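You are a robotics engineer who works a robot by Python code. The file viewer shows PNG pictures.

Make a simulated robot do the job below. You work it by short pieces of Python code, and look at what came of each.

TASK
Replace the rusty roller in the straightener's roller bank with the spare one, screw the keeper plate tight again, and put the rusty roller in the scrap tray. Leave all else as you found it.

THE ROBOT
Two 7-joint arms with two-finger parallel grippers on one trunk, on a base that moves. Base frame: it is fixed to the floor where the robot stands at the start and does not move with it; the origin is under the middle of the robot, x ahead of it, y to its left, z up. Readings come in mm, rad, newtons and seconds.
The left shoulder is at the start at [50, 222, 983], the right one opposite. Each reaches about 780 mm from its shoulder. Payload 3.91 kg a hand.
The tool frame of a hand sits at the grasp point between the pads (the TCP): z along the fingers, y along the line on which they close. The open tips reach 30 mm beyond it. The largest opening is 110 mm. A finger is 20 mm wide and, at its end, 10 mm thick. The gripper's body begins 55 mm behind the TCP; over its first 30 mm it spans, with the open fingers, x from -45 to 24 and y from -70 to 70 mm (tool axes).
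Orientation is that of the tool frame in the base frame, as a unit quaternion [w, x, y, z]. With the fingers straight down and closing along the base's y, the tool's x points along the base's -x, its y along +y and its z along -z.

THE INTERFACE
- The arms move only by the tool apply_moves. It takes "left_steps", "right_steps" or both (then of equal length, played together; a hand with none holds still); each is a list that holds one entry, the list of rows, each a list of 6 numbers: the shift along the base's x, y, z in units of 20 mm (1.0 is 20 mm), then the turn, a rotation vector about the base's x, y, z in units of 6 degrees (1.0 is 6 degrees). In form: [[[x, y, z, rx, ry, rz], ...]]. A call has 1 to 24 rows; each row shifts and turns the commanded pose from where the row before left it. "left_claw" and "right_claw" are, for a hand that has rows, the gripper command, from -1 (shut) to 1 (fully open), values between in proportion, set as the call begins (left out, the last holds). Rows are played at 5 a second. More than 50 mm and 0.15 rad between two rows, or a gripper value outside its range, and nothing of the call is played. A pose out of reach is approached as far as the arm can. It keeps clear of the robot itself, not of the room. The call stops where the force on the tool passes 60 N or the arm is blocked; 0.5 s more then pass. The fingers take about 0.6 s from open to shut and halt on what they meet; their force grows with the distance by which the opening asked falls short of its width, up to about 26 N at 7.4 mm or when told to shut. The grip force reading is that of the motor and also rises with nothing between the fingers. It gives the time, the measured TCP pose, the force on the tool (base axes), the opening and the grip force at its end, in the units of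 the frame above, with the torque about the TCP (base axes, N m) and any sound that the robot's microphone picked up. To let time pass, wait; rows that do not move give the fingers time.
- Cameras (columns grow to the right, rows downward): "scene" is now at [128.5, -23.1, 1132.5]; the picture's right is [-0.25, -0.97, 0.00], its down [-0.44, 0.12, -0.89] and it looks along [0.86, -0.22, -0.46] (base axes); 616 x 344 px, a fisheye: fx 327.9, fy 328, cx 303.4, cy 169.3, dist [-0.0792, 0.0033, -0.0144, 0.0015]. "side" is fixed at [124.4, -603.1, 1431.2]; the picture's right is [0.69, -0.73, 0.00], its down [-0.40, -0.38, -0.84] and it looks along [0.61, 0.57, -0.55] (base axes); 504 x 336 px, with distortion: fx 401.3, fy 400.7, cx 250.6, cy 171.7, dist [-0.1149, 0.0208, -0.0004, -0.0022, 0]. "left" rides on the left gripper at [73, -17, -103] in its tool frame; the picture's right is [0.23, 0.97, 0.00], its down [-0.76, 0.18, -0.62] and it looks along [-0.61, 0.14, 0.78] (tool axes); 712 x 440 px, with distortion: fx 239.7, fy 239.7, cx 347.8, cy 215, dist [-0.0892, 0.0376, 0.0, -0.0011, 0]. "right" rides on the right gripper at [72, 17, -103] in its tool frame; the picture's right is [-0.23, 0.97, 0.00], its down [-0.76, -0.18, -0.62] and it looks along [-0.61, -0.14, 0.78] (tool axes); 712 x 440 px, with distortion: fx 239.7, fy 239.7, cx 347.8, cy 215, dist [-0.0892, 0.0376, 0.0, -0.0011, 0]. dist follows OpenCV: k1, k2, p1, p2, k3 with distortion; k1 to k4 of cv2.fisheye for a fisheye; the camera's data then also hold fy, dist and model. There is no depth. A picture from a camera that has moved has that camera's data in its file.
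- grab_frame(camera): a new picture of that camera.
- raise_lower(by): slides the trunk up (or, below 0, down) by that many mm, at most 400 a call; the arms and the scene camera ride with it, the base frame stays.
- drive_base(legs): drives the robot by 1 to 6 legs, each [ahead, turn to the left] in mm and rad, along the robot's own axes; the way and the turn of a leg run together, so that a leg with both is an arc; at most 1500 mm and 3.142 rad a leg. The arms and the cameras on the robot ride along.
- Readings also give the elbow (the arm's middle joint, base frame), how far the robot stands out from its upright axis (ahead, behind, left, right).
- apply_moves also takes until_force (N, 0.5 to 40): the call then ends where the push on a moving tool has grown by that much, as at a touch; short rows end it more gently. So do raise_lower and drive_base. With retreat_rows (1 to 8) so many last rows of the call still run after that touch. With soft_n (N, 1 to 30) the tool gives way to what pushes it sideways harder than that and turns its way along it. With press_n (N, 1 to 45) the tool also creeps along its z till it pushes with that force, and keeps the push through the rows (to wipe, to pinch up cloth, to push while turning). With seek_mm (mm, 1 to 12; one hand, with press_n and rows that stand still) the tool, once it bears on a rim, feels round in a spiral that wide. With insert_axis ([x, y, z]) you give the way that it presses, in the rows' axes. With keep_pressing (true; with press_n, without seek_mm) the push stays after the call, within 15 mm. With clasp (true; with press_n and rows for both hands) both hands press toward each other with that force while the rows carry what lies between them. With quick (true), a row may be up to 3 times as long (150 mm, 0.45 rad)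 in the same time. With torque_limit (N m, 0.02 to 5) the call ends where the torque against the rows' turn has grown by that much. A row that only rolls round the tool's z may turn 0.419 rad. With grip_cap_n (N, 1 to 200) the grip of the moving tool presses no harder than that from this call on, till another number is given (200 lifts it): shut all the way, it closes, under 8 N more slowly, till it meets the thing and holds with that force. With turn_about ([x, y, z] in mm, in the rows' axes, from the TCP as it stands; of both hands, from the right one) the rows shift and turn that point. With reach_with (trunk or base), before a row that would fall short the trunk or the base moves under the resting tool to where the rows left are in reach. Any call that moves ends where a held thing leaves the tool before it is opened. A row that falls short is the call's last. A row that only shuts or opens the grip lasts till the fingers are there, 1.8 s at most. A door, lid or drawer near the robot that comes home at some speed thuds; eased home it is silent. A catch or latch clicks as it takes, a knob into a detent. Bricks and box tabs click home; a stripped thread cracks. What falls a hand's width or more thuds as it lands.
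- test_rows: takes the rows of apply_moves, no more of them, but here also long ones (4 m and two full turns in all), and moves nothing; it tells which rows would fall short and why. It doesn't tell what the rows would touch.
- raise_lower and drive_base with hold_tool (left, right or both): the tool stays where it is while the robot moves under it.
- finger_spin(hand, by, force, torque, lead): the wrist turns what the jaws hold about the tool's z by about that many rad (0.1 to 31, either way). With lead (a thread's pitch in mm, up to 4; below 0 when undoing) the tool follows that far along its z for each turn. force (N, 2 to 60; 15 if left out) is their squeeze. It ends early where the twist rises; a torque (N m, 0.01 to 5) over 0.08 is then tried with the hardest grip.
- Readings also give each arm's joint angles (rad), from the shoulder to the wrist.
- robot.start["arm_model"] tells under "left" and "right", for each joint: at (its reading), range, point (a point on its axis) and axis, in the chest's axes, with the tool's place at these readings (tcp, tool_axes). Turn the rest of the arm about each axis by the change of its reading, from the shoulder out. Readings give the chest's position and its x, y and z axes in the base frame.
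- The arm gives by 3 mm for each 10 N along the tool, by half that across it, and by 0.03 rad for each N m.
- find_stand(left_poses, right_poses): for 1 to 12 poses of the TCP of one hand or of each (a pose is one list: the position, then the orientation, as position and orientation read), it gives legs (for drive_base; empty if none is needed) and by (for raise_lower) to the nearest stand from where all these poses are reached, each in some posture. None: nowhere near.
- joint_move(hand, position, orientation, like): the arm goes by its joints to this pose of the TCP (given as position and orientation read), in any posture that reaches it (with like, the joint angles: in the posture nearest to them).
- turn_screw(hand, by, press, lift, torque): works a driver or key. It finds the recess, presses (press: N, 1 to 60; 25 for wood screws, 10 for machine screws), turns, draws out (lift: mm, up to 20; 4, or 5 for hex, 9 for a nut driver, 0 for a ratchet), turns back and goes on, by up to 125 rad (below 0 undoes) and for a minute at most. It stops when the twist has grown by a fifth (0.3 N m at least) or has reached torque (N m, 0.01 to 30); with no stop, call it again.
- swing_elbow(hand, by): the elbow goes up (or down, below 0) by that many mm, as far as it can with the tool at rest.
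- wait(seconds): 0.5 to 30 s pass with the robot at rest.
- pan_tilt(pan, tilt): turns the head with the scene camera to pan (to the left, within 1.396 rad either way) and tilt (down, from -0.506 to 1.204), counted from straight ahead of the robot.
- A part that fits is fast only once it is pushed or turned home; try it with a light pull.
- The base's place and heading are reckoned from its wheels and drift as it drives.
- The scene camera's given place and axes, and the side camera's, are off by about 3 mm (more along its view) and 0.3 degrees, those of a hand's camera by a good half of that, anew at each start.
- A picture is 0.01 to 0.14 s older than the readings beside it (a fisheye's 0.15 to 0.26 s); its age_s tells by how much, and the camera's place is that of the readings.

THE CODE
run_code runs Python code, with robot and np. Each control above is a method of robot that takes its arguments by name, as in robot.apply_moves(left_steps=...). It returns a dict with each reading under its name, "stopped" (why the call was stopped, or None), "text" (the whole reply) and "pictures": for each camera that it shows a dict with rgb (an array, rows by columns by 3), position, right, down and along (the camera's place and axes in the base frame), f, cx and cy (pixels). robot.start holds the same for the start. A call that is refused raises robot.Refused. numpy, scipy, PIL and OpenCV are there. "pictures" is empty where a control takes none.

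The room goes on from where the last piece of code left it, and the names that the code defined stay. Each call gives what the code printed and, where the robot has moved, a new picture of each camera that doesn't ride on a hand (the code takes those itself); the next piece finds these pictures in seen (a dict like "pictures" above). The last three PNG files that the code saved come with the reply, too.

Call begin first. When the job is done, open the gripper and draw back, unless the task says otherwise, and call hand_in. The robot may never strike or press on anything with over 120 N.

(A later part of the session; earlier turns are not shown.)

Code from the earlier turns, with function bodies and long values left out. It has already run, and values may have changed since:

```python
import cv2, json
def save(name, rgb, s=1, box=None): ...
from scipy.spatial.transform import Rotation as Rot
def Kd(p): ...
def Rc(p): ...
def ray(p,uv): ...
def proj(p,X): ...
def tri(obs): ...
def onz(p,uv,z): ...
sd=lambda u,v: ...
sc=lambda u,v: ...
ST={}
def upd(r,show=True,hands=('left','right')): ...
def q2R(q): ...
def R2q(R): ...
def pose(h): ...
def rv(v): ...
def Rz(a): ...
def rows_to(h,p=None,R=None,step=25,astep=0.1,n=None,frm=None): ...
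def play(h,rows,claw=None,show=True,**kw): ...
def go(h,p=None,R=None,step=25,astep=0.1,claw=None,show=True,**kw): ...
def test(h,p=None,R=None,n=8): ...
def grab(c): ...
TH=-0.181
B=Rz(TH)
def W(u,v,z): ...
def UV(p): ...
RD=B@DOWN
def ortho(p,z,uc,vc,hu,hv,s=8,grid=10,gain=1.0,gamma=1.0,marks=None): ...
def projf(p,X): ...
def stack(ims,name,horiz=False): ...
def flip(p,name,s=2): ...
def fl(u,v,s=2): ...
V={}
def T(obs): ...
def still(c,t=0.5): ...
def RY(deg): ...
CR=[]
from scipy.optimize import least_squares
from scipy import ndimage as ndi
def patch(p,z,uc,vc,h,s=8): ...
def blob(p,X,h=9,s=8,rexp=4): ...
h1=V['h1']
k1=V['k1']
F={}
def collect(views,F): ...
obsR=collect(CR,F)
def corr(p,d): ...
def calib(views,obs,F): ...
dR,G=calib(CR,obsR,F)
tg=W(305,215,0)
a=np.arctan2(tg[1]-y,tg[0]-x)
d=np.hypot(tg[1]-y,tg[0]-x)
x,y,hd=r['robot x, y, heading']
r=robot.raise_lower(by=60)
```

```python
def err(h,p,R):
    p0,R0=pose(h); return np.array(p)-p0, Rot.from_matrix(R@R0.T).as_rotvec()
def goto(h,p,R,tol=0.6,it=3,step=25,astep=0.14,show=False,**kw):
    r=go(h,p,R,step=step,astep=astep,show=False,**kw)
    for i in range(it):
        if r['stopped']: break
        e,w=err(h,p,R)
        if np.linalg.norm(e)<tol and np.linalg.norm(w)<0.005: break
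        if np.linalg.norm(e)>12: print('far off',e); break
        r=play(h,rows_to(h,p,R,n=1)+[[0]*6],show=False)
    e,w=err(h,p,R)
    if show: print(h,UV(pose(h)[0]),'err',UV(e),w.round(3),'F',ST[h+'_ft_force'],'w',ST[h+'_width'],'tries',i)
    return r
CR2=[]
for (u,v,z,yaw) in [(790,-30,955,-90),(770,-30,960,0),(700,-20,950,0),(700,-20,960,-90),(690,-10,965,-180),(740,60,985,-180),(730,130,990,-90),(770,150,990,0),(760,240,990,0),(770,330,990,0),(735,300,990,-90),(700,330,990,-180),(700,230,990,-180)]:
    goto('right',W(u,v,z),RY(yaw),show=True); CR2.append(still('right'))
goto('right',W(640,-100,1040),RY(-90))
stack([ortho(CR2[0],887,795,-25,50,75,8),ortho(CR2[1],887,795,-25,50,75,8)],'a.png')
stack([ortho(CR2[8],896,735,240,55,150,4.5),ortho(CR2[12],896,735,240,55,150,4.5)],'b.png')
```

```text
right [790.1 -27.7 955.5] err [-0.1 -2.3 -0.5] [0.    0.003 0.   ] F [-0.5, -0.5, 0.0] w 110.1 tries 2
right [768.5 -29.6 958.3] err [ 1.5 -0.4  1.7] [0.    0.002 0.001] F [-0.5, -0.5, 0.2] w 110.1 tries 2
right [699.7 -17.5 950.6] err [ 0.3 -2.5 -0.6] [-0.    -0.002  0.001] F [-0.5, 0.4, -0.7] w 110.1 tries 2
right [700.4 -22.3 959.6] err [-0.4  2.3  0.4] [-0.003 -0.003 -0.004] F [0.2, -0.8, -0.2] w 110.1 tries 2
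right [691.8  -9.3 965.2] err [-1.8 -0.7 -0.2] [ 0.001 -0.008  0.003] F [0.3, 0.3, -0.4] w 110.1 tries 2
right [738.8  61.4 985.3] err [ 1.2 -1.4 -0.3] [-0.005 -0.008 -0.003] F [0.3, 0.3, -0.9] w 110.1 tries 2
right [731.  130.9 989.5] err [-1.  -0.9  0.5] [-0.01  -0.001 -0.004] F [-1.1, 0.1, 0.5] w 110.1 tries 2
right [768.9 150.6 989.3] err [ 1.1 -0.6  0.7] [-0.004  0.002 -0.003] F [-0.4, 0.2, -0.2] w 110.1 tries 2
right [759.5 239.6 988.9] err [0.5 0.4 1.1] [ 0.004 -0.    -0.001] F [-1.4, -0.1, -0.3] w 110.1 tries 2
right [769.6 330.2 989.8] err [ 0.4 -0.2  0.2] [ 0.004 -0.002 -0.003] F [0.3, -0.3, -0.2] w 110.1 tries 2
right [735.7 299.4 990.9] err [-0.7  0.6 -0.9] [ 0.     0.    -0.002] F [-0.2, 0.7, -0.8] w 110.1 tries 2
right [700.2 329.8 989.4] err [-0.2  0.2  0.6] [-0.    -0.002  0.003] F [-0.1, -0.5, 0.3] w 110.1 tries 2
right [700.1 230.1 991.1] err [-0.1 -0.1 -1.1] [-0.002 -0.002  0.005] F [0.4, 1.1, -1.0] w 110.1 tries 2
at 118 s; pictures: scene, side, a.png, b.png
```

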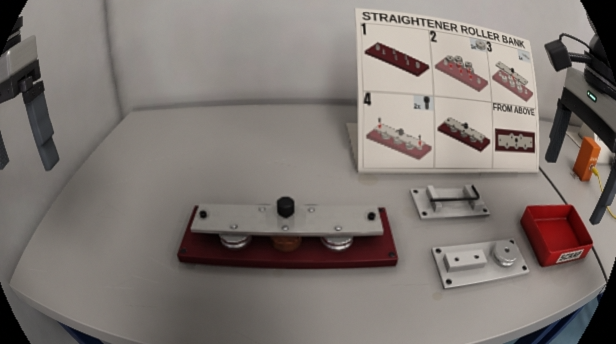

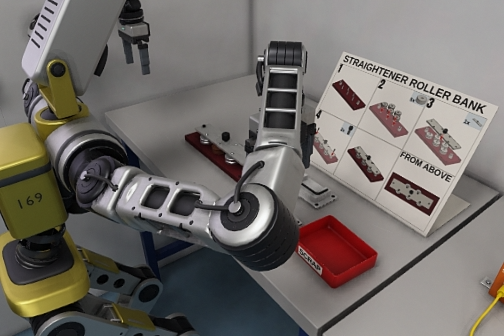

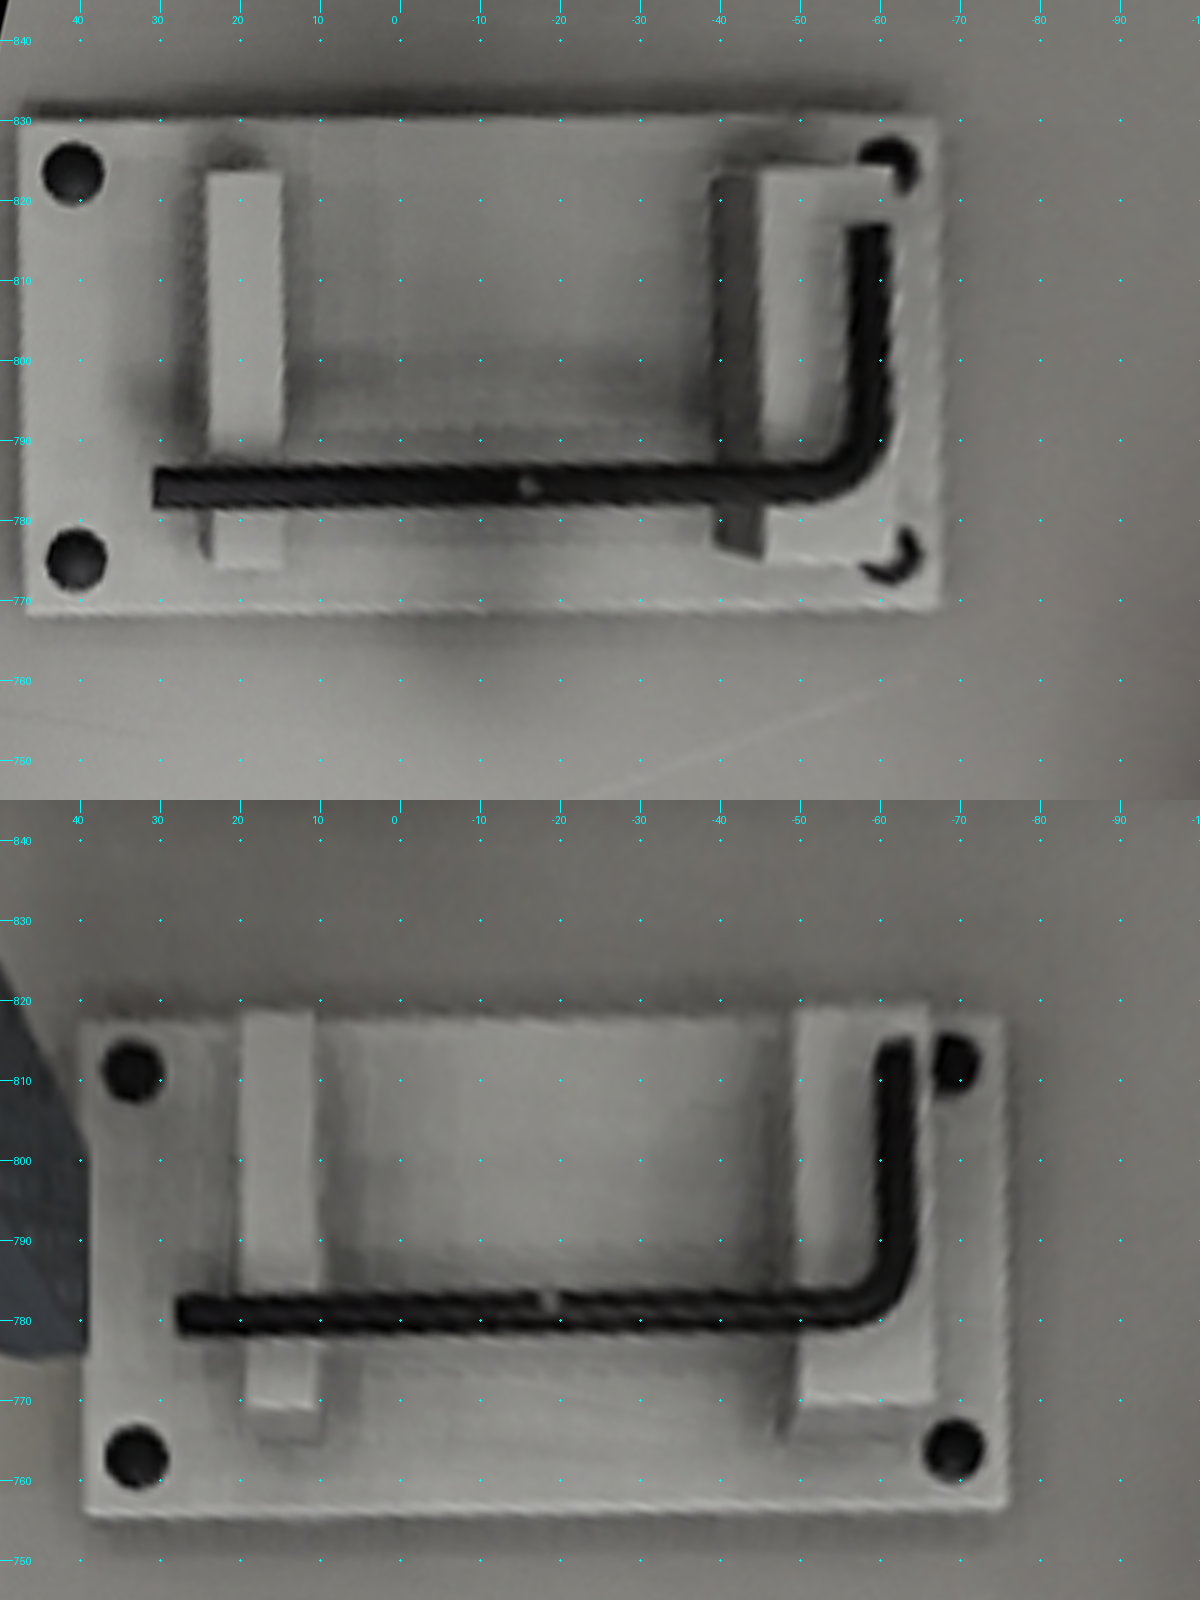

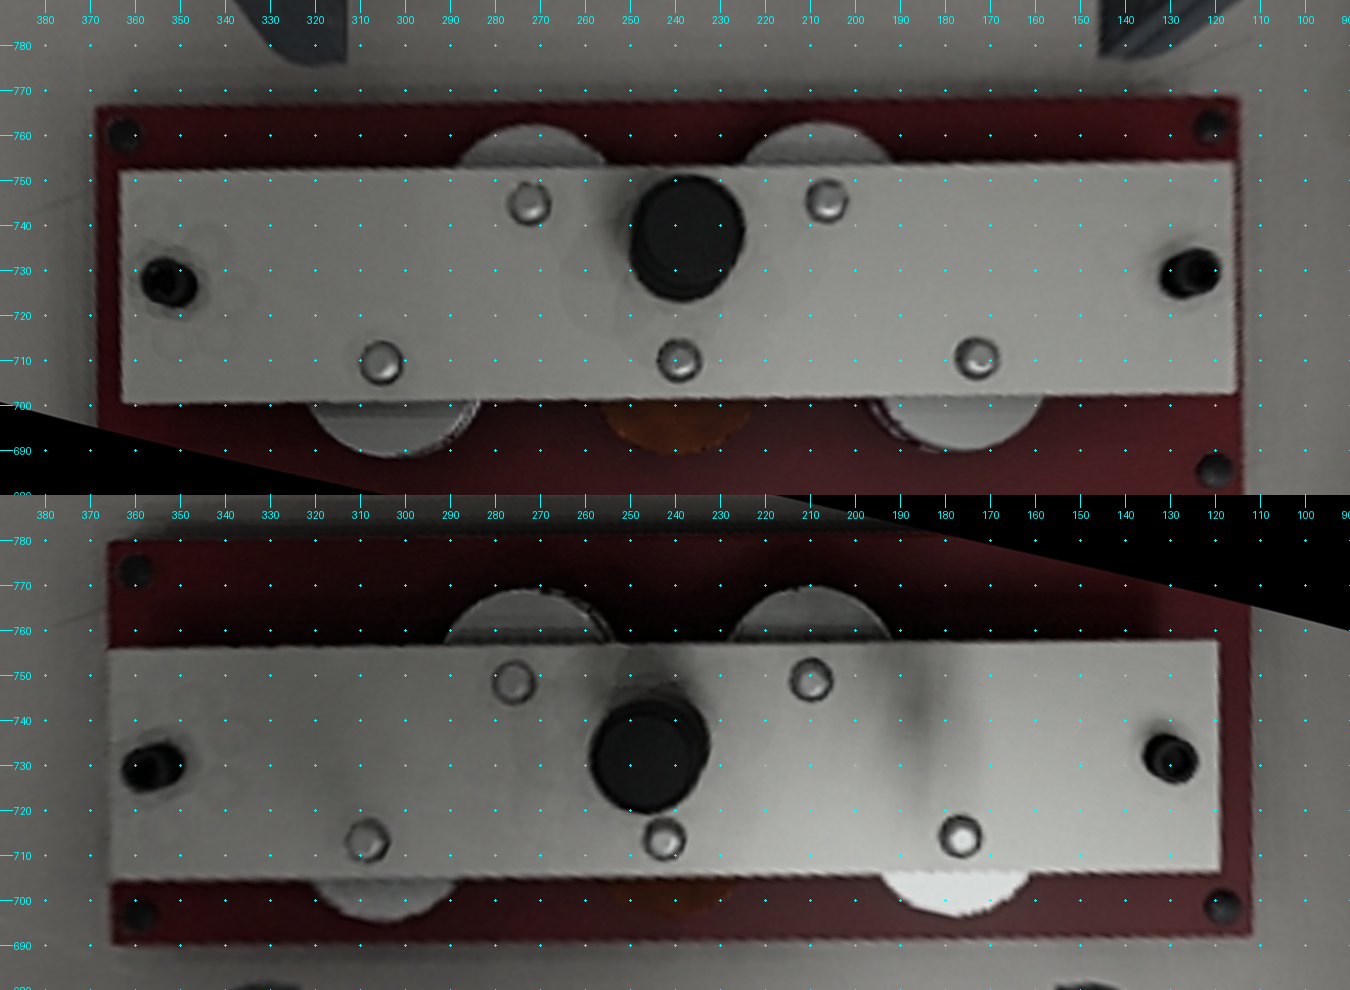

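```python
def stepuv(h,d,n=1,z=1,**kw):
    dd=B@np.array(d,float)/20/n
    return play(h,[[float(dd[0]),float(dd[1]),float(dd[2]),0,0,0]]*n+[[0]*6]*z,show=False,**kw)
go('right',W(700,-20,1000),RY(-90),show=False)
print(UV(pose('right')[0]))
for k in range(3):
    upd(robot.wait(seconds=0.5),False); print('wait',UV(pose('right')[0]),UV(ST['chest position']))
for k in range(2):
    stepuv('right',[0,0,0]); print('zero',UV(pose('right')[0]),UV(ST['chest position']))
for d in [[0,1,0]]*5+[[0,-1,0]]*5+[[1,0,0]]*4+[[-1,0,0]]*4+[[0,0,1]]*3+[[0,0,-1]]*3:
    stepuv('right',d); print(d,UV(pose('right')[0]),UV(ST['chest position']),ST['right_orientation'],ST['time_s'])
```

```text
[699.1 -20.2 999.4]
wait [699.2 -19.9 999.5] [ 302.1  212.9 1041.8]
wait [699.1 -20.  999.4] [ 302.1  212.9 1041.8]
wait [699.1 -20.  999.5] [ 302.1  212.9 1041.8]
zero [699.1 -20.  999.5] [ 302.1  212.9 1041.8]
zero [699.1 -20.  999.5] [ 302.1  212.9 1041.8]
[0, 1, 0] [ 698.8  -18.7 1000. ] [ 302.1  212.9 1041.8] [0.002, 0.768, 0.64, 0.0] 122.5
[0, 1, 0] [ 700.   -18.7 1000.3] [ 302.2  212.9 1041.8] [0.002, 0.768, 0.64, 0.0] 123.0
[0, 1, 0] [699.2 -15.3 999.4] [ 302.1  212.9 1041.8] [0.002, 0.768, 0.64, 0.0] 123.5
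[0, 1, 0] [ 698.4  -14.9 1000.5] [ 302.1  212.9 1041.8] [0.002, 0.768, 0.64, 0.0] 124.0
[0, 1, 0] [699.1 -14.7 999. ] [ 302.1  212.9 1041.8] [0.002, 0.768, 0.64, 0.0] 124.5
[0, -1, 0] [699.6 -15.  998.6] [ 302.1  212.9 1041.8] [0.002, 0.768, 0.64, 0.0] 125.0
[0, -1, 0] [700.7 -16.9 999.4] [ 302.1  212.9 1041.8] [0.002, 0.768, 0.64, 0.0] 125.5
[0, -1, 0] [700.3 -16.6 998.4] [ 302.1  212.9 1041.8] [0.002, 0.768, 0.64, 0.0] 126.3
[0, -1, 0] [699.8 -17.7 999.1] [ 302.1  212.9 1041.8] [0.002, 0.768, 0.64, 0.0] 126.8
[0, -1, 0] [699.3 -19.2 999. ] [ 302.1  212.9 1041.8] [0.002, 0.768, 0.64, 0.0] 127.3
[1, 0, 0] [ 700.1  -18.9 1000.1] [ 302.1  212.9 1041.8] [0.002, 0.769, 0.639, 0.0] 127.8
[1, 0, 0] [701.1 -19.4 998.1] [ 302.1  212.9 1041.8] [0.002, 0.768, 0.64, 0.0] 128.3
[1, 0, 0] [703.3 -18.9 999.8] [ 302.1  212.9 1041.8] [0.002, 0.768, 0.64, -0.001] 128.8
[1, 0, 0] [ 704.9  -19.8 1000.2] [ 302.1  212.9 1041.8] [0.002, 0.768, 0.64, 0.0] 129.3
[-1, 0, 0] [ 702.2  -19.7 1000.5] [ 302.   212.7 1041.8] [0.002, 0.768, 0.64, 0.0] 129.8
[-1, 0, 0] [ 701.1  -21.1 1001.1] [ 302.1  212.9 1041.8] [0.002, 0.768, 0.64, 0.0] 130.3
[-1, 0, 0] [ 701.2  -20.2 1000.4] [ 302.1  212.9 1041.8] [0.002, 0.768, 0.64, 0.0] 130.8
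[-1, 0, 0] [699.6 -21.5 999.4] [ 302.   212.8 1041.8] [0.002, 0.768, 0.64, 0.0] 131.3
[0, 0, 1] [ 699.7  -19.6 1000.3] [ 302.1  212.9 1041.8] [0.002, 0.768, 0.64, 0.0] 131.8
[0, 0, 1] [700.6 -19.1 999.1] [ 302.1  212.9 1041.8] [0.002, 0.768, 0.64, -0.001] 132.3
[0, 0, 1] [ 700.1  -20.9 1001.5] [ 302.1  212.9 1041.8] [0.002, 0.768, 0.64, 0.0] 132.8
[0, 0, -1] [ 700.1  -19.9 1000.9] [ 302.1  212.9 1041.8] [0.002, 0.768, 0.64, 0.0] 133.3
[0, 0, -1] [ 700.2  -20.1 1000.6] [ 302.1  212.9 1041.8] [0.002, 0.768, 0.64, 0.0] 133.8
[0, 0, -1] [700.  -19.9 998.5] [ 302.1  212.9 1041.8] [0.002, 0.768, 0.64, 0.0] 134.3
at 134 s; pictures: scene, side
```

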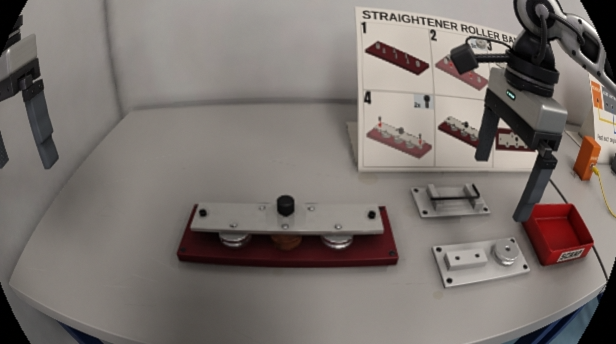

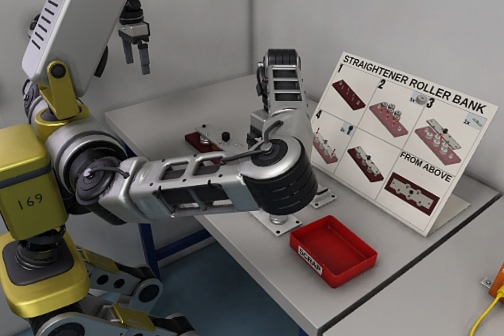

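```python
go('right',W(700,-20,960),RY(-90),show=False)
p0=still('right'); 
F2={n:np.array(x)+[-2,1,0] for n,x in G.items()}
cum=np.zeros(3); base=None
for d in [[0,0,0]]+[[0,.5,0]]*4+[[0,-.5,0]]*4+[[.5,0,0]]*4+[[-.5,0,0]]*4:
    stepuv('right',d,z=2); cum+=d; p=grab('right')
    q=dict(p0); q['rgb']=p['rgb']; q=corr(q,dR)
    bs=[blob(q,F2[n],rexp=4.3) for n in ('hfl','hbl','hbr','hfr')]
    m=np.mean([b[1][:2] for b in bs],0)
    if base is None: base=m; r0=UV(pose('right')[0]); c0=UV(p['position'])
    print(cum,'seen',(base-m).round(2),'read',(UV(pose('right')[0])-r0).round(1),'cam',(UV(p['position'])-c0).round(1))
```

```text
[0. 0. 0.] seen [0. 0.] read [0. 0. 0.] cam [0. 0. 0.]
[0.  0.5 0. ] seen [-1.    0.98] read [0.1 0.5 1.4] cam [-0.8  0.7  0.9]
[0. 1. 0.] seen [-0.98  0.97] read [0.1 0.5 1.5] cam [-0.8  0.7  0.9]
[0.  1.5 0. ] seen [-1.09  2.  ] read [-0.1  2.6  0.7] cam [-0.3  1.4  1.1]
[0. 2. 0.] seen [-1.07  1.99] read [-0.1  2.6  0.6] cam [-0.3  1.4  1.1]
[0.  1.5 0. ] seen [-2.02  2.01] read [-0.3  2.3  0.9] cam [-1.2  0.8  2. ]
[0. 1. 0.] seen [-1.99  1.95] read [-0.3  2.3  0.9] cam [-1.2  0.8  2. ]
[0.  0.5 0. ] seen [-1.7   1.39] read [-1.2  1.3 -1.1] cam [-1.5  0.8 -0.9]
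[0. 0. 0.] seen [-1.7   1.39] read [-1.2  1.2 -1.1] cam [-1.5  0.8 -0.8]
[0.5 0.  0. ] seen [-0.64  0.37] read [-0.9 -0.1  0.1] cam [-0.4 -1.7  0.3]
[1. 0. 0.] seen [0.32 0.35] read [ 0.5  1.7 -0.4] cam [ 0.1 -0.9  0.4]
[1.5 0.  0. ] seen [0.31 1.45] read [0.8 1.1 0.1] cam [-0.6  0.2 -1.1]
[2. 0. 0.] seen [0.33 1.44] read [0.8 1.1 0.1] cam [-0.6  0.2 -1.1]
[1.5 0.  0. ] seen [0.33 1.4 ] read [0.8 1.1 0.1] cam [-0.5  0.1 -1.1]
[1. 0. 0.] seen [0.33 1.4 ] read [0.8 1.1 0.1] cam [-0.5  0.1 -1.1]
[0.5 0.  0. ] seen [-0.64  1.4 ] read [-0.8  1.9  0.4] cam [-1.8  1.2  0.2]
[0. 0. 0.] seen [-1.67  1.37] read [-1.5  0.6 -0.1] cam [-2.5  0.8  0.5]
at 148 s; pictures: scene, side
```

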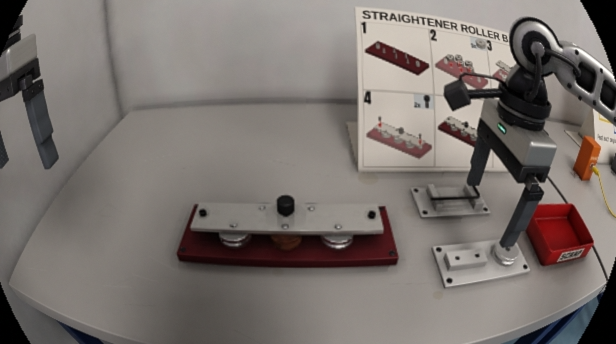

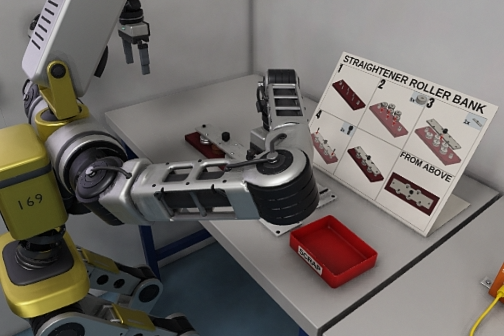

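```python
import io,contextlib
def collectq(views,F,d,rexp=4.3):
    obs=[]
    for i,p in enumerate(views):
        q=corr(p,d)
        for n,X in F.items():
            b=blob(q,X,rexp=rexp)
            if b: obs.append((i,n,b[0]))
    return obs
def shiftp(p,t,w=None):
    q=dict(p); q['position']=np.array(p['position'])+t
    if w is not None:
        R2=rv(w)@Rc(p); q['right'],q['down'],q['along']=R2.T
    return q
def calib2(views,obs,F,d0,sp=0.5,sr=0.001,spx=0.15):
    names=sorted({o[1] for o in obs}); nv=len(views); nf=len(names)
    def vs(x):
        D=x[6+3*nf:].reshape(-1,6); return [shiftp(corr(p,x[:6]),D[i,:3],D[i,3:]) for i,p in enumerate(views)],D
    I=np.array([o[0] for o in obs]);J=np.array([names.index(o[1]) for o in obs]);PX=np.array([o[2] for o in obs])
    def res(x):
        X=x[6:6+3*nf].reshape(-1,3)@B.T; v,D=vs(x); out=np.zeros_like(PX)
        for i in range(nv):
            m=I==i
            if m.any(): out[m]=projf(v[i],X[J[m]])-PX[m]
        return np.concatenate([out.ravel()/spx,x[:3]/2,x[3:6]/0.003,D[:,:3].ravel()/sp,D[:,3:].ravel()/sr])
    x0=np.r_[d0,np.concatenate([F[n] for n in names]),np.zeros(6*nv)]
    s=least_squares(res,x0,loss='soft_l1',f_scale=2,x_scale='jac')
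    r_=res(s.x)[:2*len(obs)]*spx; v,D=vs(s.x)
    print('delta',s.x[:3].round(2),np.degrees(s.x[3:6]).round(2),'rms',np.sqrt((r_**2).mean()).round(2),'view sd',D[:,:3].std(0).round(2),D[:,3:].std(0).round(4))
    G={n:s.x[6:6+3*nf].reshape(-1,3)[k].round(2) for k,n in enumerate(names)}
    return s.x[:6],G,v
Fa={'a'+n:x for n,x in G.items()}; Fb=dict(F2); Fb['kbr']=np.array([826,-79,866.])
o1=collectq(CR,Fa,dR); o2=collectq(CR2[:7],Fb,dR)
views=CR+CR2[:7]; obs=o1+[(i+len(CR),n,px) for i,n,px in o2]
dR,GG,vv=calib2(views,obs,{**Fa,**Fb},dR)
for n,x in GG.items(): print(n,x)
# finger corners check
def tool2cam(h,p):
    pp,R=pose(h); return pp,R
p=corr(grab('right'),dR); pp,R=pose('right')
nomc=np.array([72,17,-103.])
print('cam in tool (reading)',R.T@(grab('right')['position']-pp))
for t in [(10,55,30),(-10,55,30),(10,-55,30),(-10,-55,30)]:
    q=grab('right'); q['position']=pp+R@nomc; x=projf(corr(q,dR),pp+R@np.array(t))[0]; x0=projf(q,pp+R@np.array(t))[0]
    print(t,((711-x[0]+.5)*2-.5).round(1),((439-x[1]+.5)*2-.5).round(1),'uncorr',((711-x0[0]+.5)*2-.5).round(1),((439-x0[1]+.5)*2-.5).round(1))
K0,K1=vv[len(CR)],vv[len(CR)+1]
stack([ortho(K0,885,795,-20,35,65,10),ortho(K1,885,795,-20,35,65,10)],'a.png')
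```

```text
delta [1.67 1.1  1.03] [-0.25 -0.09  0.07] rms 0.08 view sd [0.49 0.65 0.64] [0.0004 0.0006 0.0006]
ahbl [697.04  34.72 867.78]
ahbr [697.57 -99.2  867.54]
ahfl [643.21  34.57 867.78]
ahfr [643.71 -99.24 867.79]
akbl [827.01  35.23 867.57]
akfl [773.03  35.06 867.65]
akfr [773.25 -78.67 868.02]
hbl [697.6   37.24 867.27]
hbr [698.4  -97.02 867.15]
hfl [643.62  36.9  867.21]
hfr [644.37 -97.   867.58]
kbl [827.63  38.05 867.22]
kbr [829.6  -77.57 865.63]
kfl [773.66  37.67 867.36]
kfr [773.95 -76.34 868.34]
cam in tool (reading) [  73.55916025   15.65158057 -103.7971    ]
(10, 55, 30) 553.6 601.9 uncorr 550.0 594.5
(-10, 55, 30) 552.4 541.2 uncorr 549.2 534.7
(10, -55, 30) 906.5 525.7 uncorr 900.9 520.0
(-10, -55, 30) 880.6 476.0 uncorr 875.6 470.8
at 148 s; pictures: a.png
```

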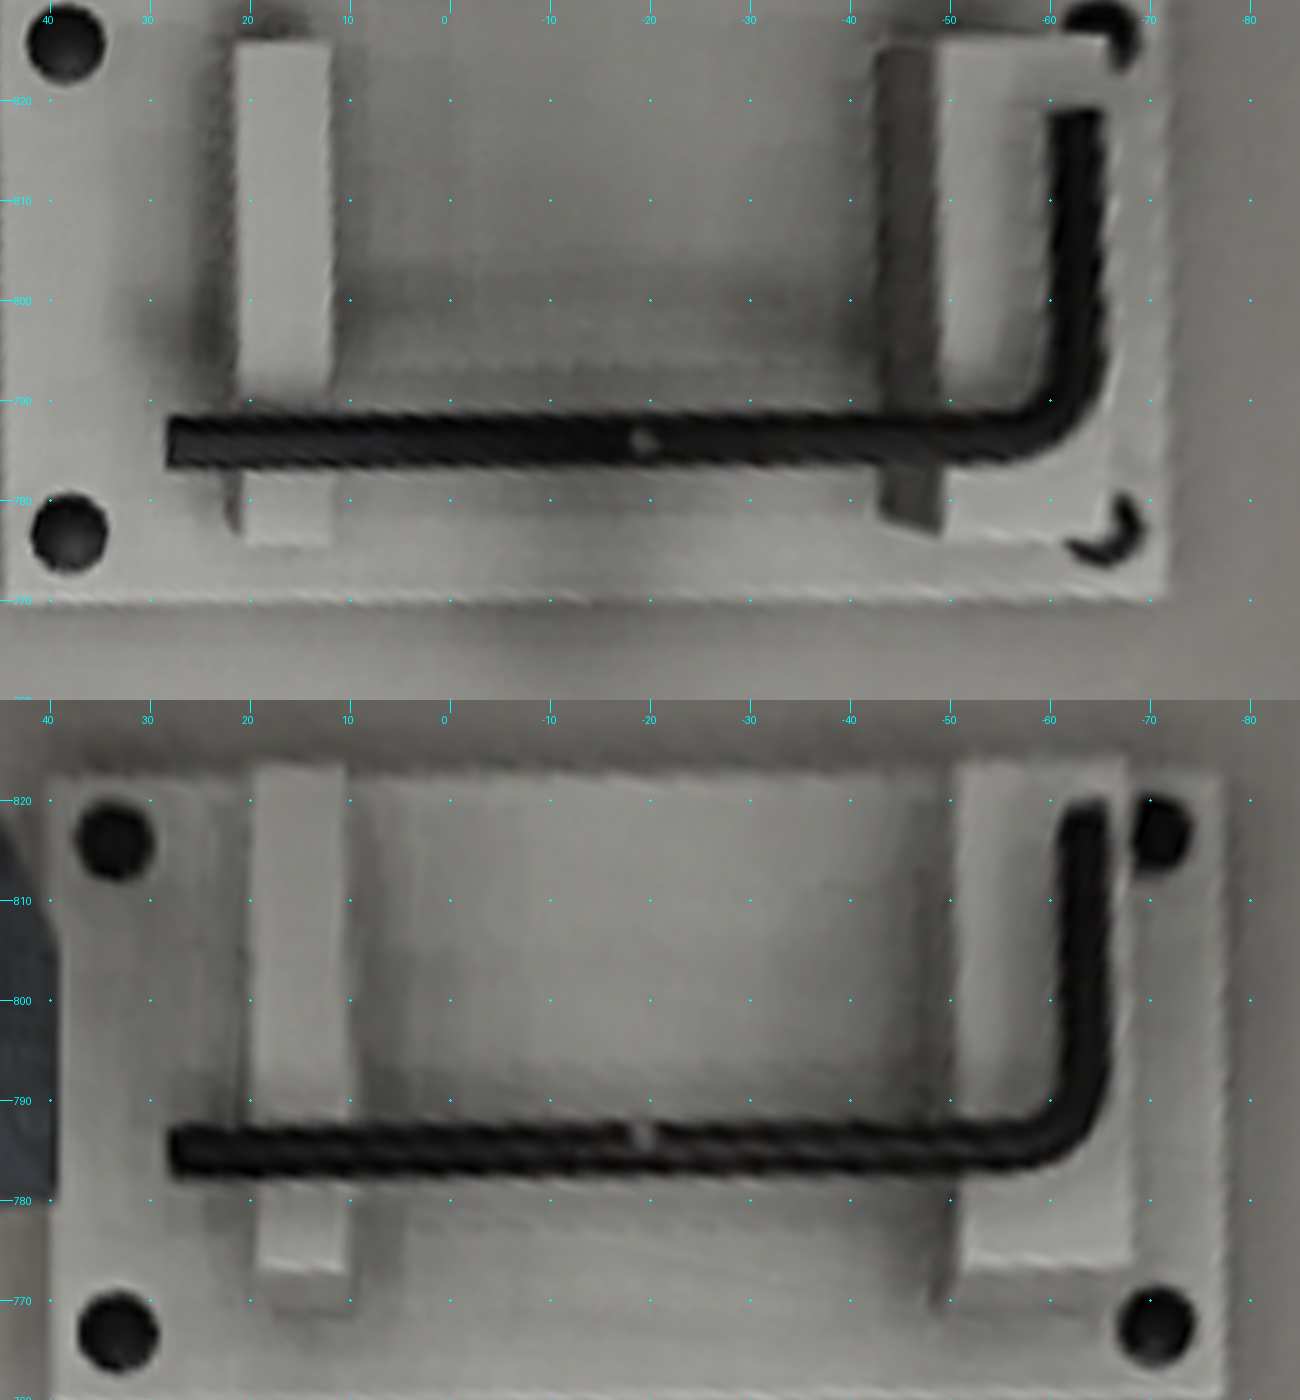

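```python
def sample(p,Xuv,ch=None):
    px=projf(p,Xuv.reshape(-1,3)@B.T).reshape(Xuv.shape[0],-1,2).astype(np.float32)
    img=p['rgb'].astype(np.float32); g=img.mean(2) if ch is None else img@np.array(ch,np.float32)
    ok=(px[...,0]>2)&(px[...,0]<709)&(px[...,1]>2)&(px[...,1]<437)
    return cv2.remap(g,px[...,0],px[...,1],cv2.INTER_CUBIC),ok
def circle(p,X,r0,sign=1,dr=1.5,it=3,ch=None,angs=None,fixr=False,ming=4):
    u,v,z=X; a=np.linspace(0,2*np.pi,48,endpoint=False) if angs is None else np.radians(angs)
    for k in range(it):
        d=dr if k==0 else min(dr,1.2)
        rr=np.arange(r0-d,r0+d+1e-6,0.05)
        Xs=np.stack([u+np.outer(np.cos(a),rr),v+np.outer(np.sin(a),rr),np.full((len(a),len(rr)),z)],-1)
        g,ok=sample(p,Xs,ch)
        if ok.mean()<0.9: return None
        gr=ndi.gaussian_filter1d(g,5,axis=1,order=1,mode='nearest')/0.05
        gr=gr*sign if sign else np.abs(gr)
        j=gr.argmax(1); w=gr.max(1); good=(w>ming)&(j>0)&(j<len(rr)-1)
        if good.sum()<0.4*len(a): return None
        pu=u+np.cos(a)*rr[j];pv=v+np.sin(a)*rr[j]
        f=lambda x:np.hypot(pu[good]-x[0],pv[good]-x[1])-(r0 if fixr else x[2])
        s=least_squares(f,[u,v,r0],loss='cauchy',f_scale=0.15); u,v=s.x[:2]
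        if not fixr: r0=s.x[2]
    return projf(p,W(u,v,z))[0],(u,v,r0,np.median(np.abs(s.fun)),good.mean())
PIN=dict(pFL=[713,306.5,896],pFM=[713.3,240.5,896],pFR=[713.7,174.5,896],pBL=[748,274,896],pBR=[748.4,208,896])
o3=[]
for i,p in enumerate(CR2):
    if i<5: continue
    q=corr(p,dR)
    for n,X in PIN.items():
        c=circle(q,X,4.8,1,2.0)
        if c and c[1][3]<0.15 and abs(c[1][2]-4.8)<0.4: o3.append((i,n,c[0])); print(i,n,np.round(c[1],2))
Fb.pop('kbr')
o2=collectq(CR2,Fb,dR)
views=CR+CR2; obs=o1+[(i+len(CR),n,px) for i,n,px in o2+o3]
dR,GG,vv=calib2(views,obs,{**Fa,**Fb,**PIN},dR)
MAP={n:x for n,x in GG.items() if n[0]!='a'}
for n,x in MAP.items(): print(n,x)
VV=vv[len(CR):]
stack([stack_ for stack_ in [ortho(VV[i],902,731.5,128,15,15,12,grid=5,gain=2.5,gamma=0.6) for i in (5,6,7,12)]],'a.png',True)
stack([stack_ for stack_ in [ortho(VV[i],902,730,352,15,15,12,grid=5,gain=2.5,gamma=0.6) for i in (8,9,10,11)]],'b.png',True)
```

```text
6 pFR [7.1197e+02 1.7566e+02 4.8800e+00 1.0000e-01 1.0000e+00]
6 pBR [7.4703e+02 2.0895e+02 4.9100e+00 5.0000e-02 1.0000e+00]
7 pFR [7.123e+02 1.769e+02 4.440e+00 7.000e-02 8.300e-01]
7 pBR [7.4682e+02 2.1038e+02 4.8800e+00 8.0000e-02 1.0000e+00]
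8 pFL [7.1197e+02 3.0618e+02 4.9900e+00 6.0000e-02 1.0000e+00]
8 pFM [7.1244e+02 2.4002e+02 4.9900e+00 8.0000e-02 1.0000e+00]
8 pFR [7.1284e+02 1.7382e+02 4.9200e+00 1.0000e-01 1.0000e+00]
8 pBL [7.4732e+02 2.7320e+02 4.9400e+00 1.0000e-01 1.0000e+00]
8 pBR [7.4786e+02 2.0704e+02 4.9900e+00 8.0000e-02 1.0000e+00]
9 pFM [7.1209e+02 2.3747e+02 4.9600e+00 1.0000e-01 1.0000e+00]
9 pFR [7.1246e+02 1.7162e+02 4.9400e+00 9.0000e-02 1.0000e+00]
11 pFL [7.0990e+02 3.0432e+02 4.9800e+00 8.0000e-02 1.0000e+00]
11 pFM [7.1020e+02 2.3829e+02 4.9800e+00 1.2000e-01 1.0000e+00]
12 pFL [7.1050e+02 3.0755e+02 5.0400e+00 1.1000e-01 1.0000e+00]
12 pFM [7.1081e+02 2.4147e+02 4.9100e+00 8.0000e-02 1.0000e+00]
12 pFR [7.1126e+02 1.7561e+02 4.8700e+00 9.0000e-02 1.0000e+00]
12 pBR [7.4619e+02 2.0877e+02 4.9300e+00 8.0000e-02 1.0000e+00]
delta [1.62 1.32 1.18] [-0.22 -0.05 -0.  ] rms 0.11 view sd [0.46 0.55 0.55] [0.0005 0.0007 0.0008]
hbl [697.54  37.15 867.36]
hbr [698.47 -96.93 867.22]
hfl [643.61  36.73 867.32]
hfr [644.53 -96.98 867.65]
kbl [827.31  38.16 867.78]
kfl [773.47  37.69 867.58]
kfr [773.89 -76.18 868.09]
pBL [872.97 305.94 476.68]
pBR [746.22 208.59 902.04]
pFL [711.51 304.47 901.82]
pFM [711.96 240.32 901.93]
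pFR [712.43 176.3  901.97]
at 148 s; pictures: a.png, b.png
```

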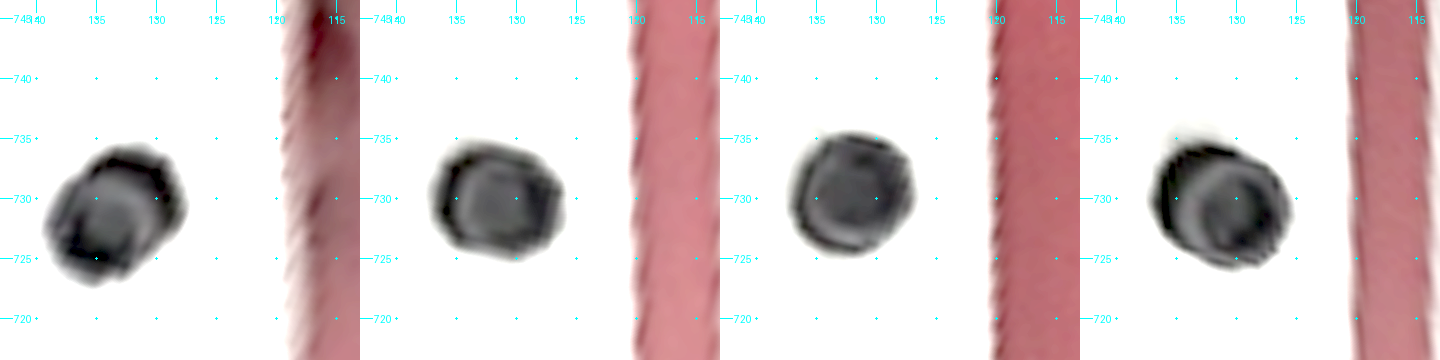

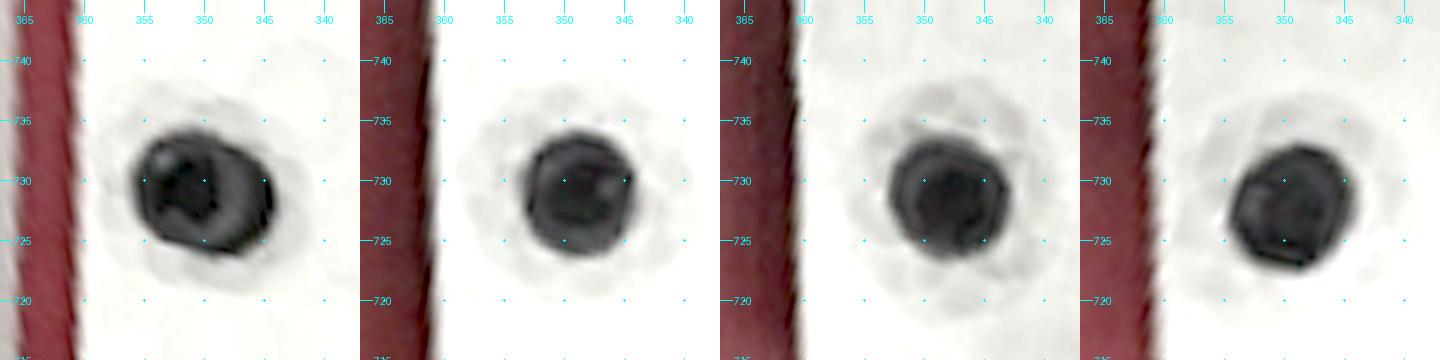

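```python
np.set_printoptions(suppress=True,linewidth=160)
PIN=dict(pFL=[711.5,304.4,902],pFM=[712,240.3,902],pFR=[712.4,176.3,902],pBL=[745.8,272.6,902],pBR=[746.2,208.6,902])
SCR=dict(sL=[728.4,348.5,905],sR=[729.8,132.3,905])
def bankobs(q,P_=None,S_=None):
    out=[]
    for n,X in (PIN if P_ is None else P_).items():
        c=circle(q,X,4.75,1,2.0)
        if c and c[1][3]<0.15 and abs(c[1][2]-4.75)<0.3: out.append((n,c[0]))
    for n,X in (SCR if S_ is None else S_).items():
        b=blob(q,X,h=9.5,rexp=5.4)
        if b: out.append((n,b[0]))
    return out
o3=[(i,n,px) for i,p in enumerate(CR2) if i>=5 for n,px in bankobs(corr(p,dR))]
print([(i,n) for i,n,_ in o3])
obs=o1+[(i+len(CR),n,px) for i,n,px in o2+o3]
dR,GG,vv=calib2(views,obs,{**Fa,**Fb,**PIN,**SCR},dR)
MAP={n:x for n,x in GG.items() if n[0]!='a'}; VV=vv[len(CR):]
for n,x in MAP.items(): print(n,x)
def grab(c):
    r=robot.grab_frame(camera=c); p=r['pictures'][c]
    if c in('left','right'): p['tp'],p['tR']=pose(c)
    return p
go('right',W(640,-150,1040),RY(-90),show=False)
CL=[]
go('left',W(700,340,1020),RD,show=False)
for (u,v,z,yaw) in [(760,320,985,0),(750,240,985,0),(750,160,985,0),(740,200,985,45),(730,180,985,90),(730,270,985,90),(720,260,985,135),(700,300,985,180),(700,200,985,180)]:
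    go('left',W(u,v,z),RY(yaw),astep=0.14,show=False); CL.append(still('left')); print(UV(pose('left')[0]),ST['left_joint angles'])
go('left',W(680,350,1040),RY(90),astep=0.14,show=False)
```

```text
[(5, 'pFL'), (5, 'pFM'), (5, 'pFR'), (5, 'pBR'), (5, 'sR'), (6, 'pFR'), (6, 'pBR'), (6, 'sR'), (7, 'pFM'), (7, 'pFR'), (7, 'pBL'), (7, 'pBR'), (7, 'sR'), (8, 'pFL'), (8, 'pFM'), (8, 'pFR'), (8, 'pBL'), (8, 'pBR'), (8, 'sL'), (8, 'sR'), (9, 'pFL'), (9, 'pFM'), (9, 'pFR'), (9, 'pBL'), (9, 'pBR'), (9, 'sL'), (9, 'sR'), (10, 'pFL'), (10, 'pFM'), (10, 'pBL'), (10, 'sL'), (11, 'pFL'), (11, 'pFM'), (11, 'pFR'), (11, 'pBL'), (11, 'pBR'), (11, 'sL'), (11, 'sR'), (12, 'pFL'), (12, 'pFM'), (12, 'pFR'), (12, 'pBL'), (12, 'pBR'), (12, 'sL'), (12, 'sR')]
delta [1.69 1.41 1.21] [-0.2  -0.1   0.02] rms 0.11 view sd [0.47 0.55 0.58] [0.0006 0.0007 0.0009]
hbl [697.53  37.22 867.52]
hbr [698.36 -96.82 867.38]
hfl [643.6   36.86 867.49]
hfr [644.42 -96.85 867.78]
kbl [827.31  38.1  867.77]
kfl [773.47  37.69 867.64]
kfr [773.81 -76.2  868.13]
pBL [745.81 272.65 902.07]
pBR [746.27 208.44 901.9 ]
pFL [711.58 304.46 902.23]
pFM [711.99 240.32 902.17]
pFR [712.48 176.3  902.1 ]
sL [728.37 348.65 904.81]
sR [729.95 132.37 904.75]
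[761.8 320.3 983.1] [2.133, 0.436, -1.923, 1.536, -1.066, 1.497, -2.173]
[750.5 239.7 986.4] [2.121, 0.222, -1.883, 1.445, -1.019, 1.477, -2.044]
[748.3 158.3 986.1] [2.089, -0.04, -1.859, 1.196, -0.976, 1.51, -2.018]
[740.7 200.2 984.6] [2.192, 0.082, -1.979, 1.382, -0.885, 1.405, -1.272]
[728.6 179.4 985.9] [2.295, -0.012, -2.093, 1.379, -0.731, 1.319, -0.51]
[730.4 273.1 986.7] [2.356, 0.25, -2.164, 1.604, -0.792, 1.292, -0.585]
[720.7 258.8 982.2] [2.419, 0.178, -2.239, 1.62, -0.688, 1.222, 0.175]
[699.7 299.2 985.4] [2.475, 0.326, -2.246, 1.78, -0.75, 1.222, 0.977]
[697.6 199.8 984.8] [2.398, 0.058, -2.129, 1.571, -0.681, 1.239, 1.084]
at 171 s; pictures: scene, side
```

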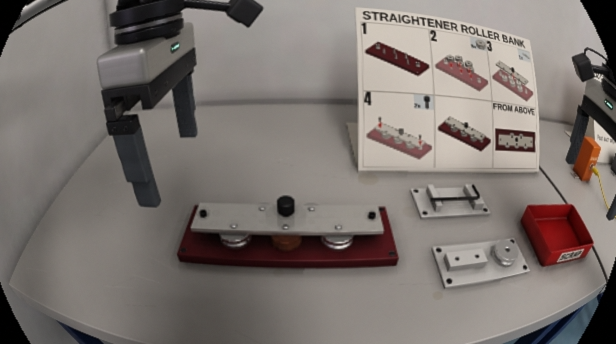

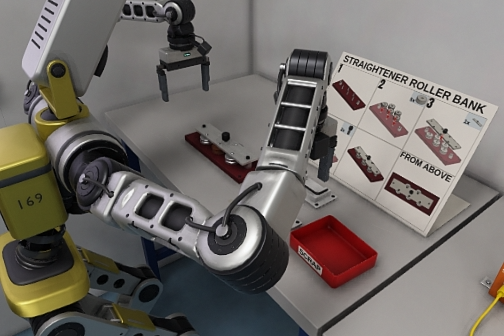

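```python
PIN={n:MAP[n] for n in PIN}; SCR={n:MAP[n] for n in SCR}
dL=np.zeros(6)
def bankobs2(q):
    # first the screws for a coarse shift
    sh=[]
    for n,X in SCR.items():
        b=blob(q,X,h=12,rexp=5.5)
        if b: sh.append(np.array(b[1][:2])-X[:2])
    s_=np.r_[np.mean(sh,0),0] if sh else np.zeros(3)
    return bankobs(q,{n:X+s_ for n,X in PIN.items()},{n:X+s_ for n,X in SCR.items()})
for it in range(2):
    oL=[(i,n,px) for i,p in enumerate(CL) for n,px in bankobs2(corr(p,dL))]
    print([(i,n) for i,n,_ in oL])
    dL,GL,vl=calib2(CL,oL,{**PIN,**SCR},dL,spx=0.25)
for n,x in GL.items(): print(n,x,x-MAP[n])
print('nominal L',np.mean([p['tR'].T@(p['position']-p['tp']) for p in CL],0),np.std([p['tR'].T@(p['position']-p['tp']) for p in CL],0))
print(np.mean([p['tR'].T@Rc(p) for p in CL],0))
```

```text
[(0, 'pFL'), (0, 'pFM'), (0, 'pFR'), (0, 'pBL'), (0, 'pBR'), (0, 'sL'), (0, 'sR'), (1, 'pFL'), (1, 'pFM'), (1, 'pFR'), (1, 'pBL'), (1, 'pBR'), (1, 'sL'), (1, 'sR'), (2, 'pFL'), (2, 'pFM'), (2, 'pFR'), (2, 'pBL'), (2, 'pBR'), (2, 'sL'), (2, 'sR'), (3, 'pFM'), (3, 'pFR'), (3, 'pBL'), (3, 'pBR'), (3, 'sL'), (3, 'sR'), (4, 'pFM'), (4, 'pFR'), (4, 'pBL'), (4, 'pBR'), (4, 'sR'), (5, 'pFL'), (5, 'pFM'), (5, 'pBL'), (5, 'sL'), (6, 'pFM'), (6, 'pFR'), (6, 'pBR'), (6, 'sL'), (6, 'sR'), (7, 'pFL'), (7, 'pBL'), (7, 'pBR'), (7, 'sL'), (7, 'sR'), (8, 'pFL'), (8, 'pFM'), (8, 'pFR'), (8, 'pBL'), (8, 'pBR'), (8, 'sL'), (8, 'sR')]
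delta [ 0.07 -1.14 -1.08] [0.02 0.   0.12] rms 0.1 view sd [0.29 0.39 0.49] [0.0004 0.0002 0.0003]
[(0, 'pFL'), (0, 'pFM'), (0, 'pFR'), (0, 'pBL'), (0, 'pBR'), (0, 'sL'), (0, 'sR'), (1, 'pFL'), (1, 'pFM'), (1, 'pFR'), (1, 'pBL'), (1, 'pBR'), (1, 'sL'), (1, 'sR'), (2, 'pFL'), (2, 'pFM'), (2, 'pFR'), (2, 'pBL'), (2, 'pBR'), (2, 'sL'), (2, 'sR'), (3, 'pFM'), (3, 'pFR'), (3, 'pBL'), (3, 'pBR'), (3, 'sL'), (3, 'sR'), (4, 'pFR'), (4, 'pBL'), (4, 'pBR'), (4, 'sR'), (5, 'pFL'), (5, 'pFM'), (5, 'pBL'), (5, 'sL'), (6, 'pFM'), (6, 'pFR'), (6, 'pBL'), (6, 'pBR'), (6, 'sL'), (6, 'sR'), (7, 'pFL'), (7, 'pBL'), (7, 'pBR'), (7, 'sL'), (7, 'sR'), (8, 'pFL'), (8, 'pFM'), (8, 'pFR'), (8, 'pBL'), (8, 'pBR'), (8, 'sL'), (8, 'sR')]
delta [ 0.1  -1.18 -1.11] [ 0.   -0.    0.12] rms 0.1 view sd [0.28 0.4  0.49] [0.0004 0.0002 0.0003]
pBL [747.54 272.05 898.37] [ 1.73 -0.6  -3.7 ]
pBR [747.47 208.07 898.36] [ 1.2  -0.37 -3.54]
pFL [713.47 304.04 898.54] [ 1.89 -0.42 -3.69]
pFM [713.44 240.04 898.44] [ 1.45 -0.28 -3.73]
pFR [713.57 176.1  898.44] [ 1.09 -0.2  -3.66]
sL [730.57 348.1  900.95] [ 2.2  -0.55 -3.86]
sR [730.85 132.27 901.13] [ 0.9  -0.1  -3.62]
nominal L [  73.08787063  -17.31758908 -103.18027574] [1.02051984 0.82874252 1.201401  ]
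[[ 0.22608414 -0.76185864 -0.60700334]
 [ 0.97410569  0.17603948  0.14186502]
 [-0.00122448 -0.62335998  0.7819315 ]]
at 171 s; pictures: none, as the robot has not moved
```

```python
def grip(h,c,n=3,show=False,**kw): return play(h,[[0]*6]*n,claw=c,show=show,**kw)
def cw(w): return float(np.clip(w/110*2-1,-1,1))
def touch(h,dist,F=3,step=1.5,dirv=(0,0,-1),show=False,**kw):
    n=int(np.ceil(dist/step)); d=B@np.array(dirv,float)*dist/n/20
    return play(h,[[float(d[0]),float(d[1]),float(d[2]),0,0,0]]*n,show=show,until_force=F,**kw)
grip('left',-1); 
go('left',W(730,285,946),RY(90),show=False)
for k in range(3):
    r=touch('left',20 if k==0 else 8,F=2,step=1.0); print('L',UV(pose('left')[0]),r['left_ft_force'],r['stopped'],r['left_width'])
    stepuv('left',[0,0,4])
c=grab('left'); CLc=c
go('left',W(730,300,1030),RY(90),show=False);go('left',W(640,480,1050),RY(90),show=False)
grip('right',-1)
go('right',W(730,190,1000),RY(-90),show=False);go('right',W(730,190,946),RY(-90),show=False)
for k in range(3):
    r=touch('right',20 if k==0 else 8,F=2,step=1.0); print('R',UV(pose('right')[0]),r['right_ft_force'],r['stopped'],r['right_width'])
    stepuv('right',[0,0,4])
CRc=grab('right')
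go('right',W(730,190,1000),RY(-90),show=False)
save('a.png',CLc['rgb'],5,(260,100,460,280));save('b.png',CRc['rgb'],5,(260,100,460,280))
```

```text
STOPPED stopped in row 18 (left hand): the force on the tool changed by as much as was asked; the commanded pose now lies on the row's line, as far along as the tool got
L [727.8 285.1 930.9] [0.4, 0.0, 0.2] stopped in row 18 (left hand): the force on the tool changed by as much as was asked; the commanded pose now lies on the row's line, as far along as the tool got 0.1
STOPPED stopped in row 6 (left hand): the force on the tool changed by as much as was asked; the commanded pose now lies on the row's line, as far along as the tool got
L [727.  285.5 930.4] [-0.1, 0.0, 0.8] stopped in row 6 (left hand): the force on the tool changed by as much as was asked; the commanded pose now lies on the row's line, as far along as the tool got 0.1
STOPPED stopped in row 7 (left hand): the force on the tool changed by as much as was asked; the commanded pose now lies on the row's line, as far along as the tool got
L [727.6 284.  930.8] [0.1, 0.2, -0.5] stopped in row 7 (left hand): the force on the tool changed by as much as was asked; the commanded pose now lies on the row's line, as far along as the tool got 0.1
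STOPPED stopped in row 16 (right hand): the force on the tool changed by as much as was asked; the commanded pose now lies on the row's line, as far along as the tool got
R [730.8 191.9 931.1] [0.0, 0.1, 0.3] stopped in row 16 (right hand): the force on the tool changed by as much as was asked; the commanded pose now lies on the row's line, as far along as the tool got 0.1
STOPPED stopped in row 8 (right hand): the force on the tool changed by as much as was asked; the commanded pose now lies on the row's line, as far along as the tool got
R [730.  190.7 931.4] [1.0, 0.2, 1.4] stopped in row 8 (right hand): the force on the tool changed by as much as was asked; the commanded pose now lies on the row's line, as far along as the tool got 0.1
STOPPED stopped in row 6 (right hand): the force on the tool changed by as much as was asked; the commanded pose now lies on the row's line, as far along as the tool got
R [728.7 190.  931.4] [-0.7, 0.0, 0.2] stopped in row 6 (right hand): the force on the tool changed by as much as was asked; the commanded pose now lies on the row's line, as far along as the tool got 0.1
at 203 s; pictures: scene, side, a.png, b.png
```

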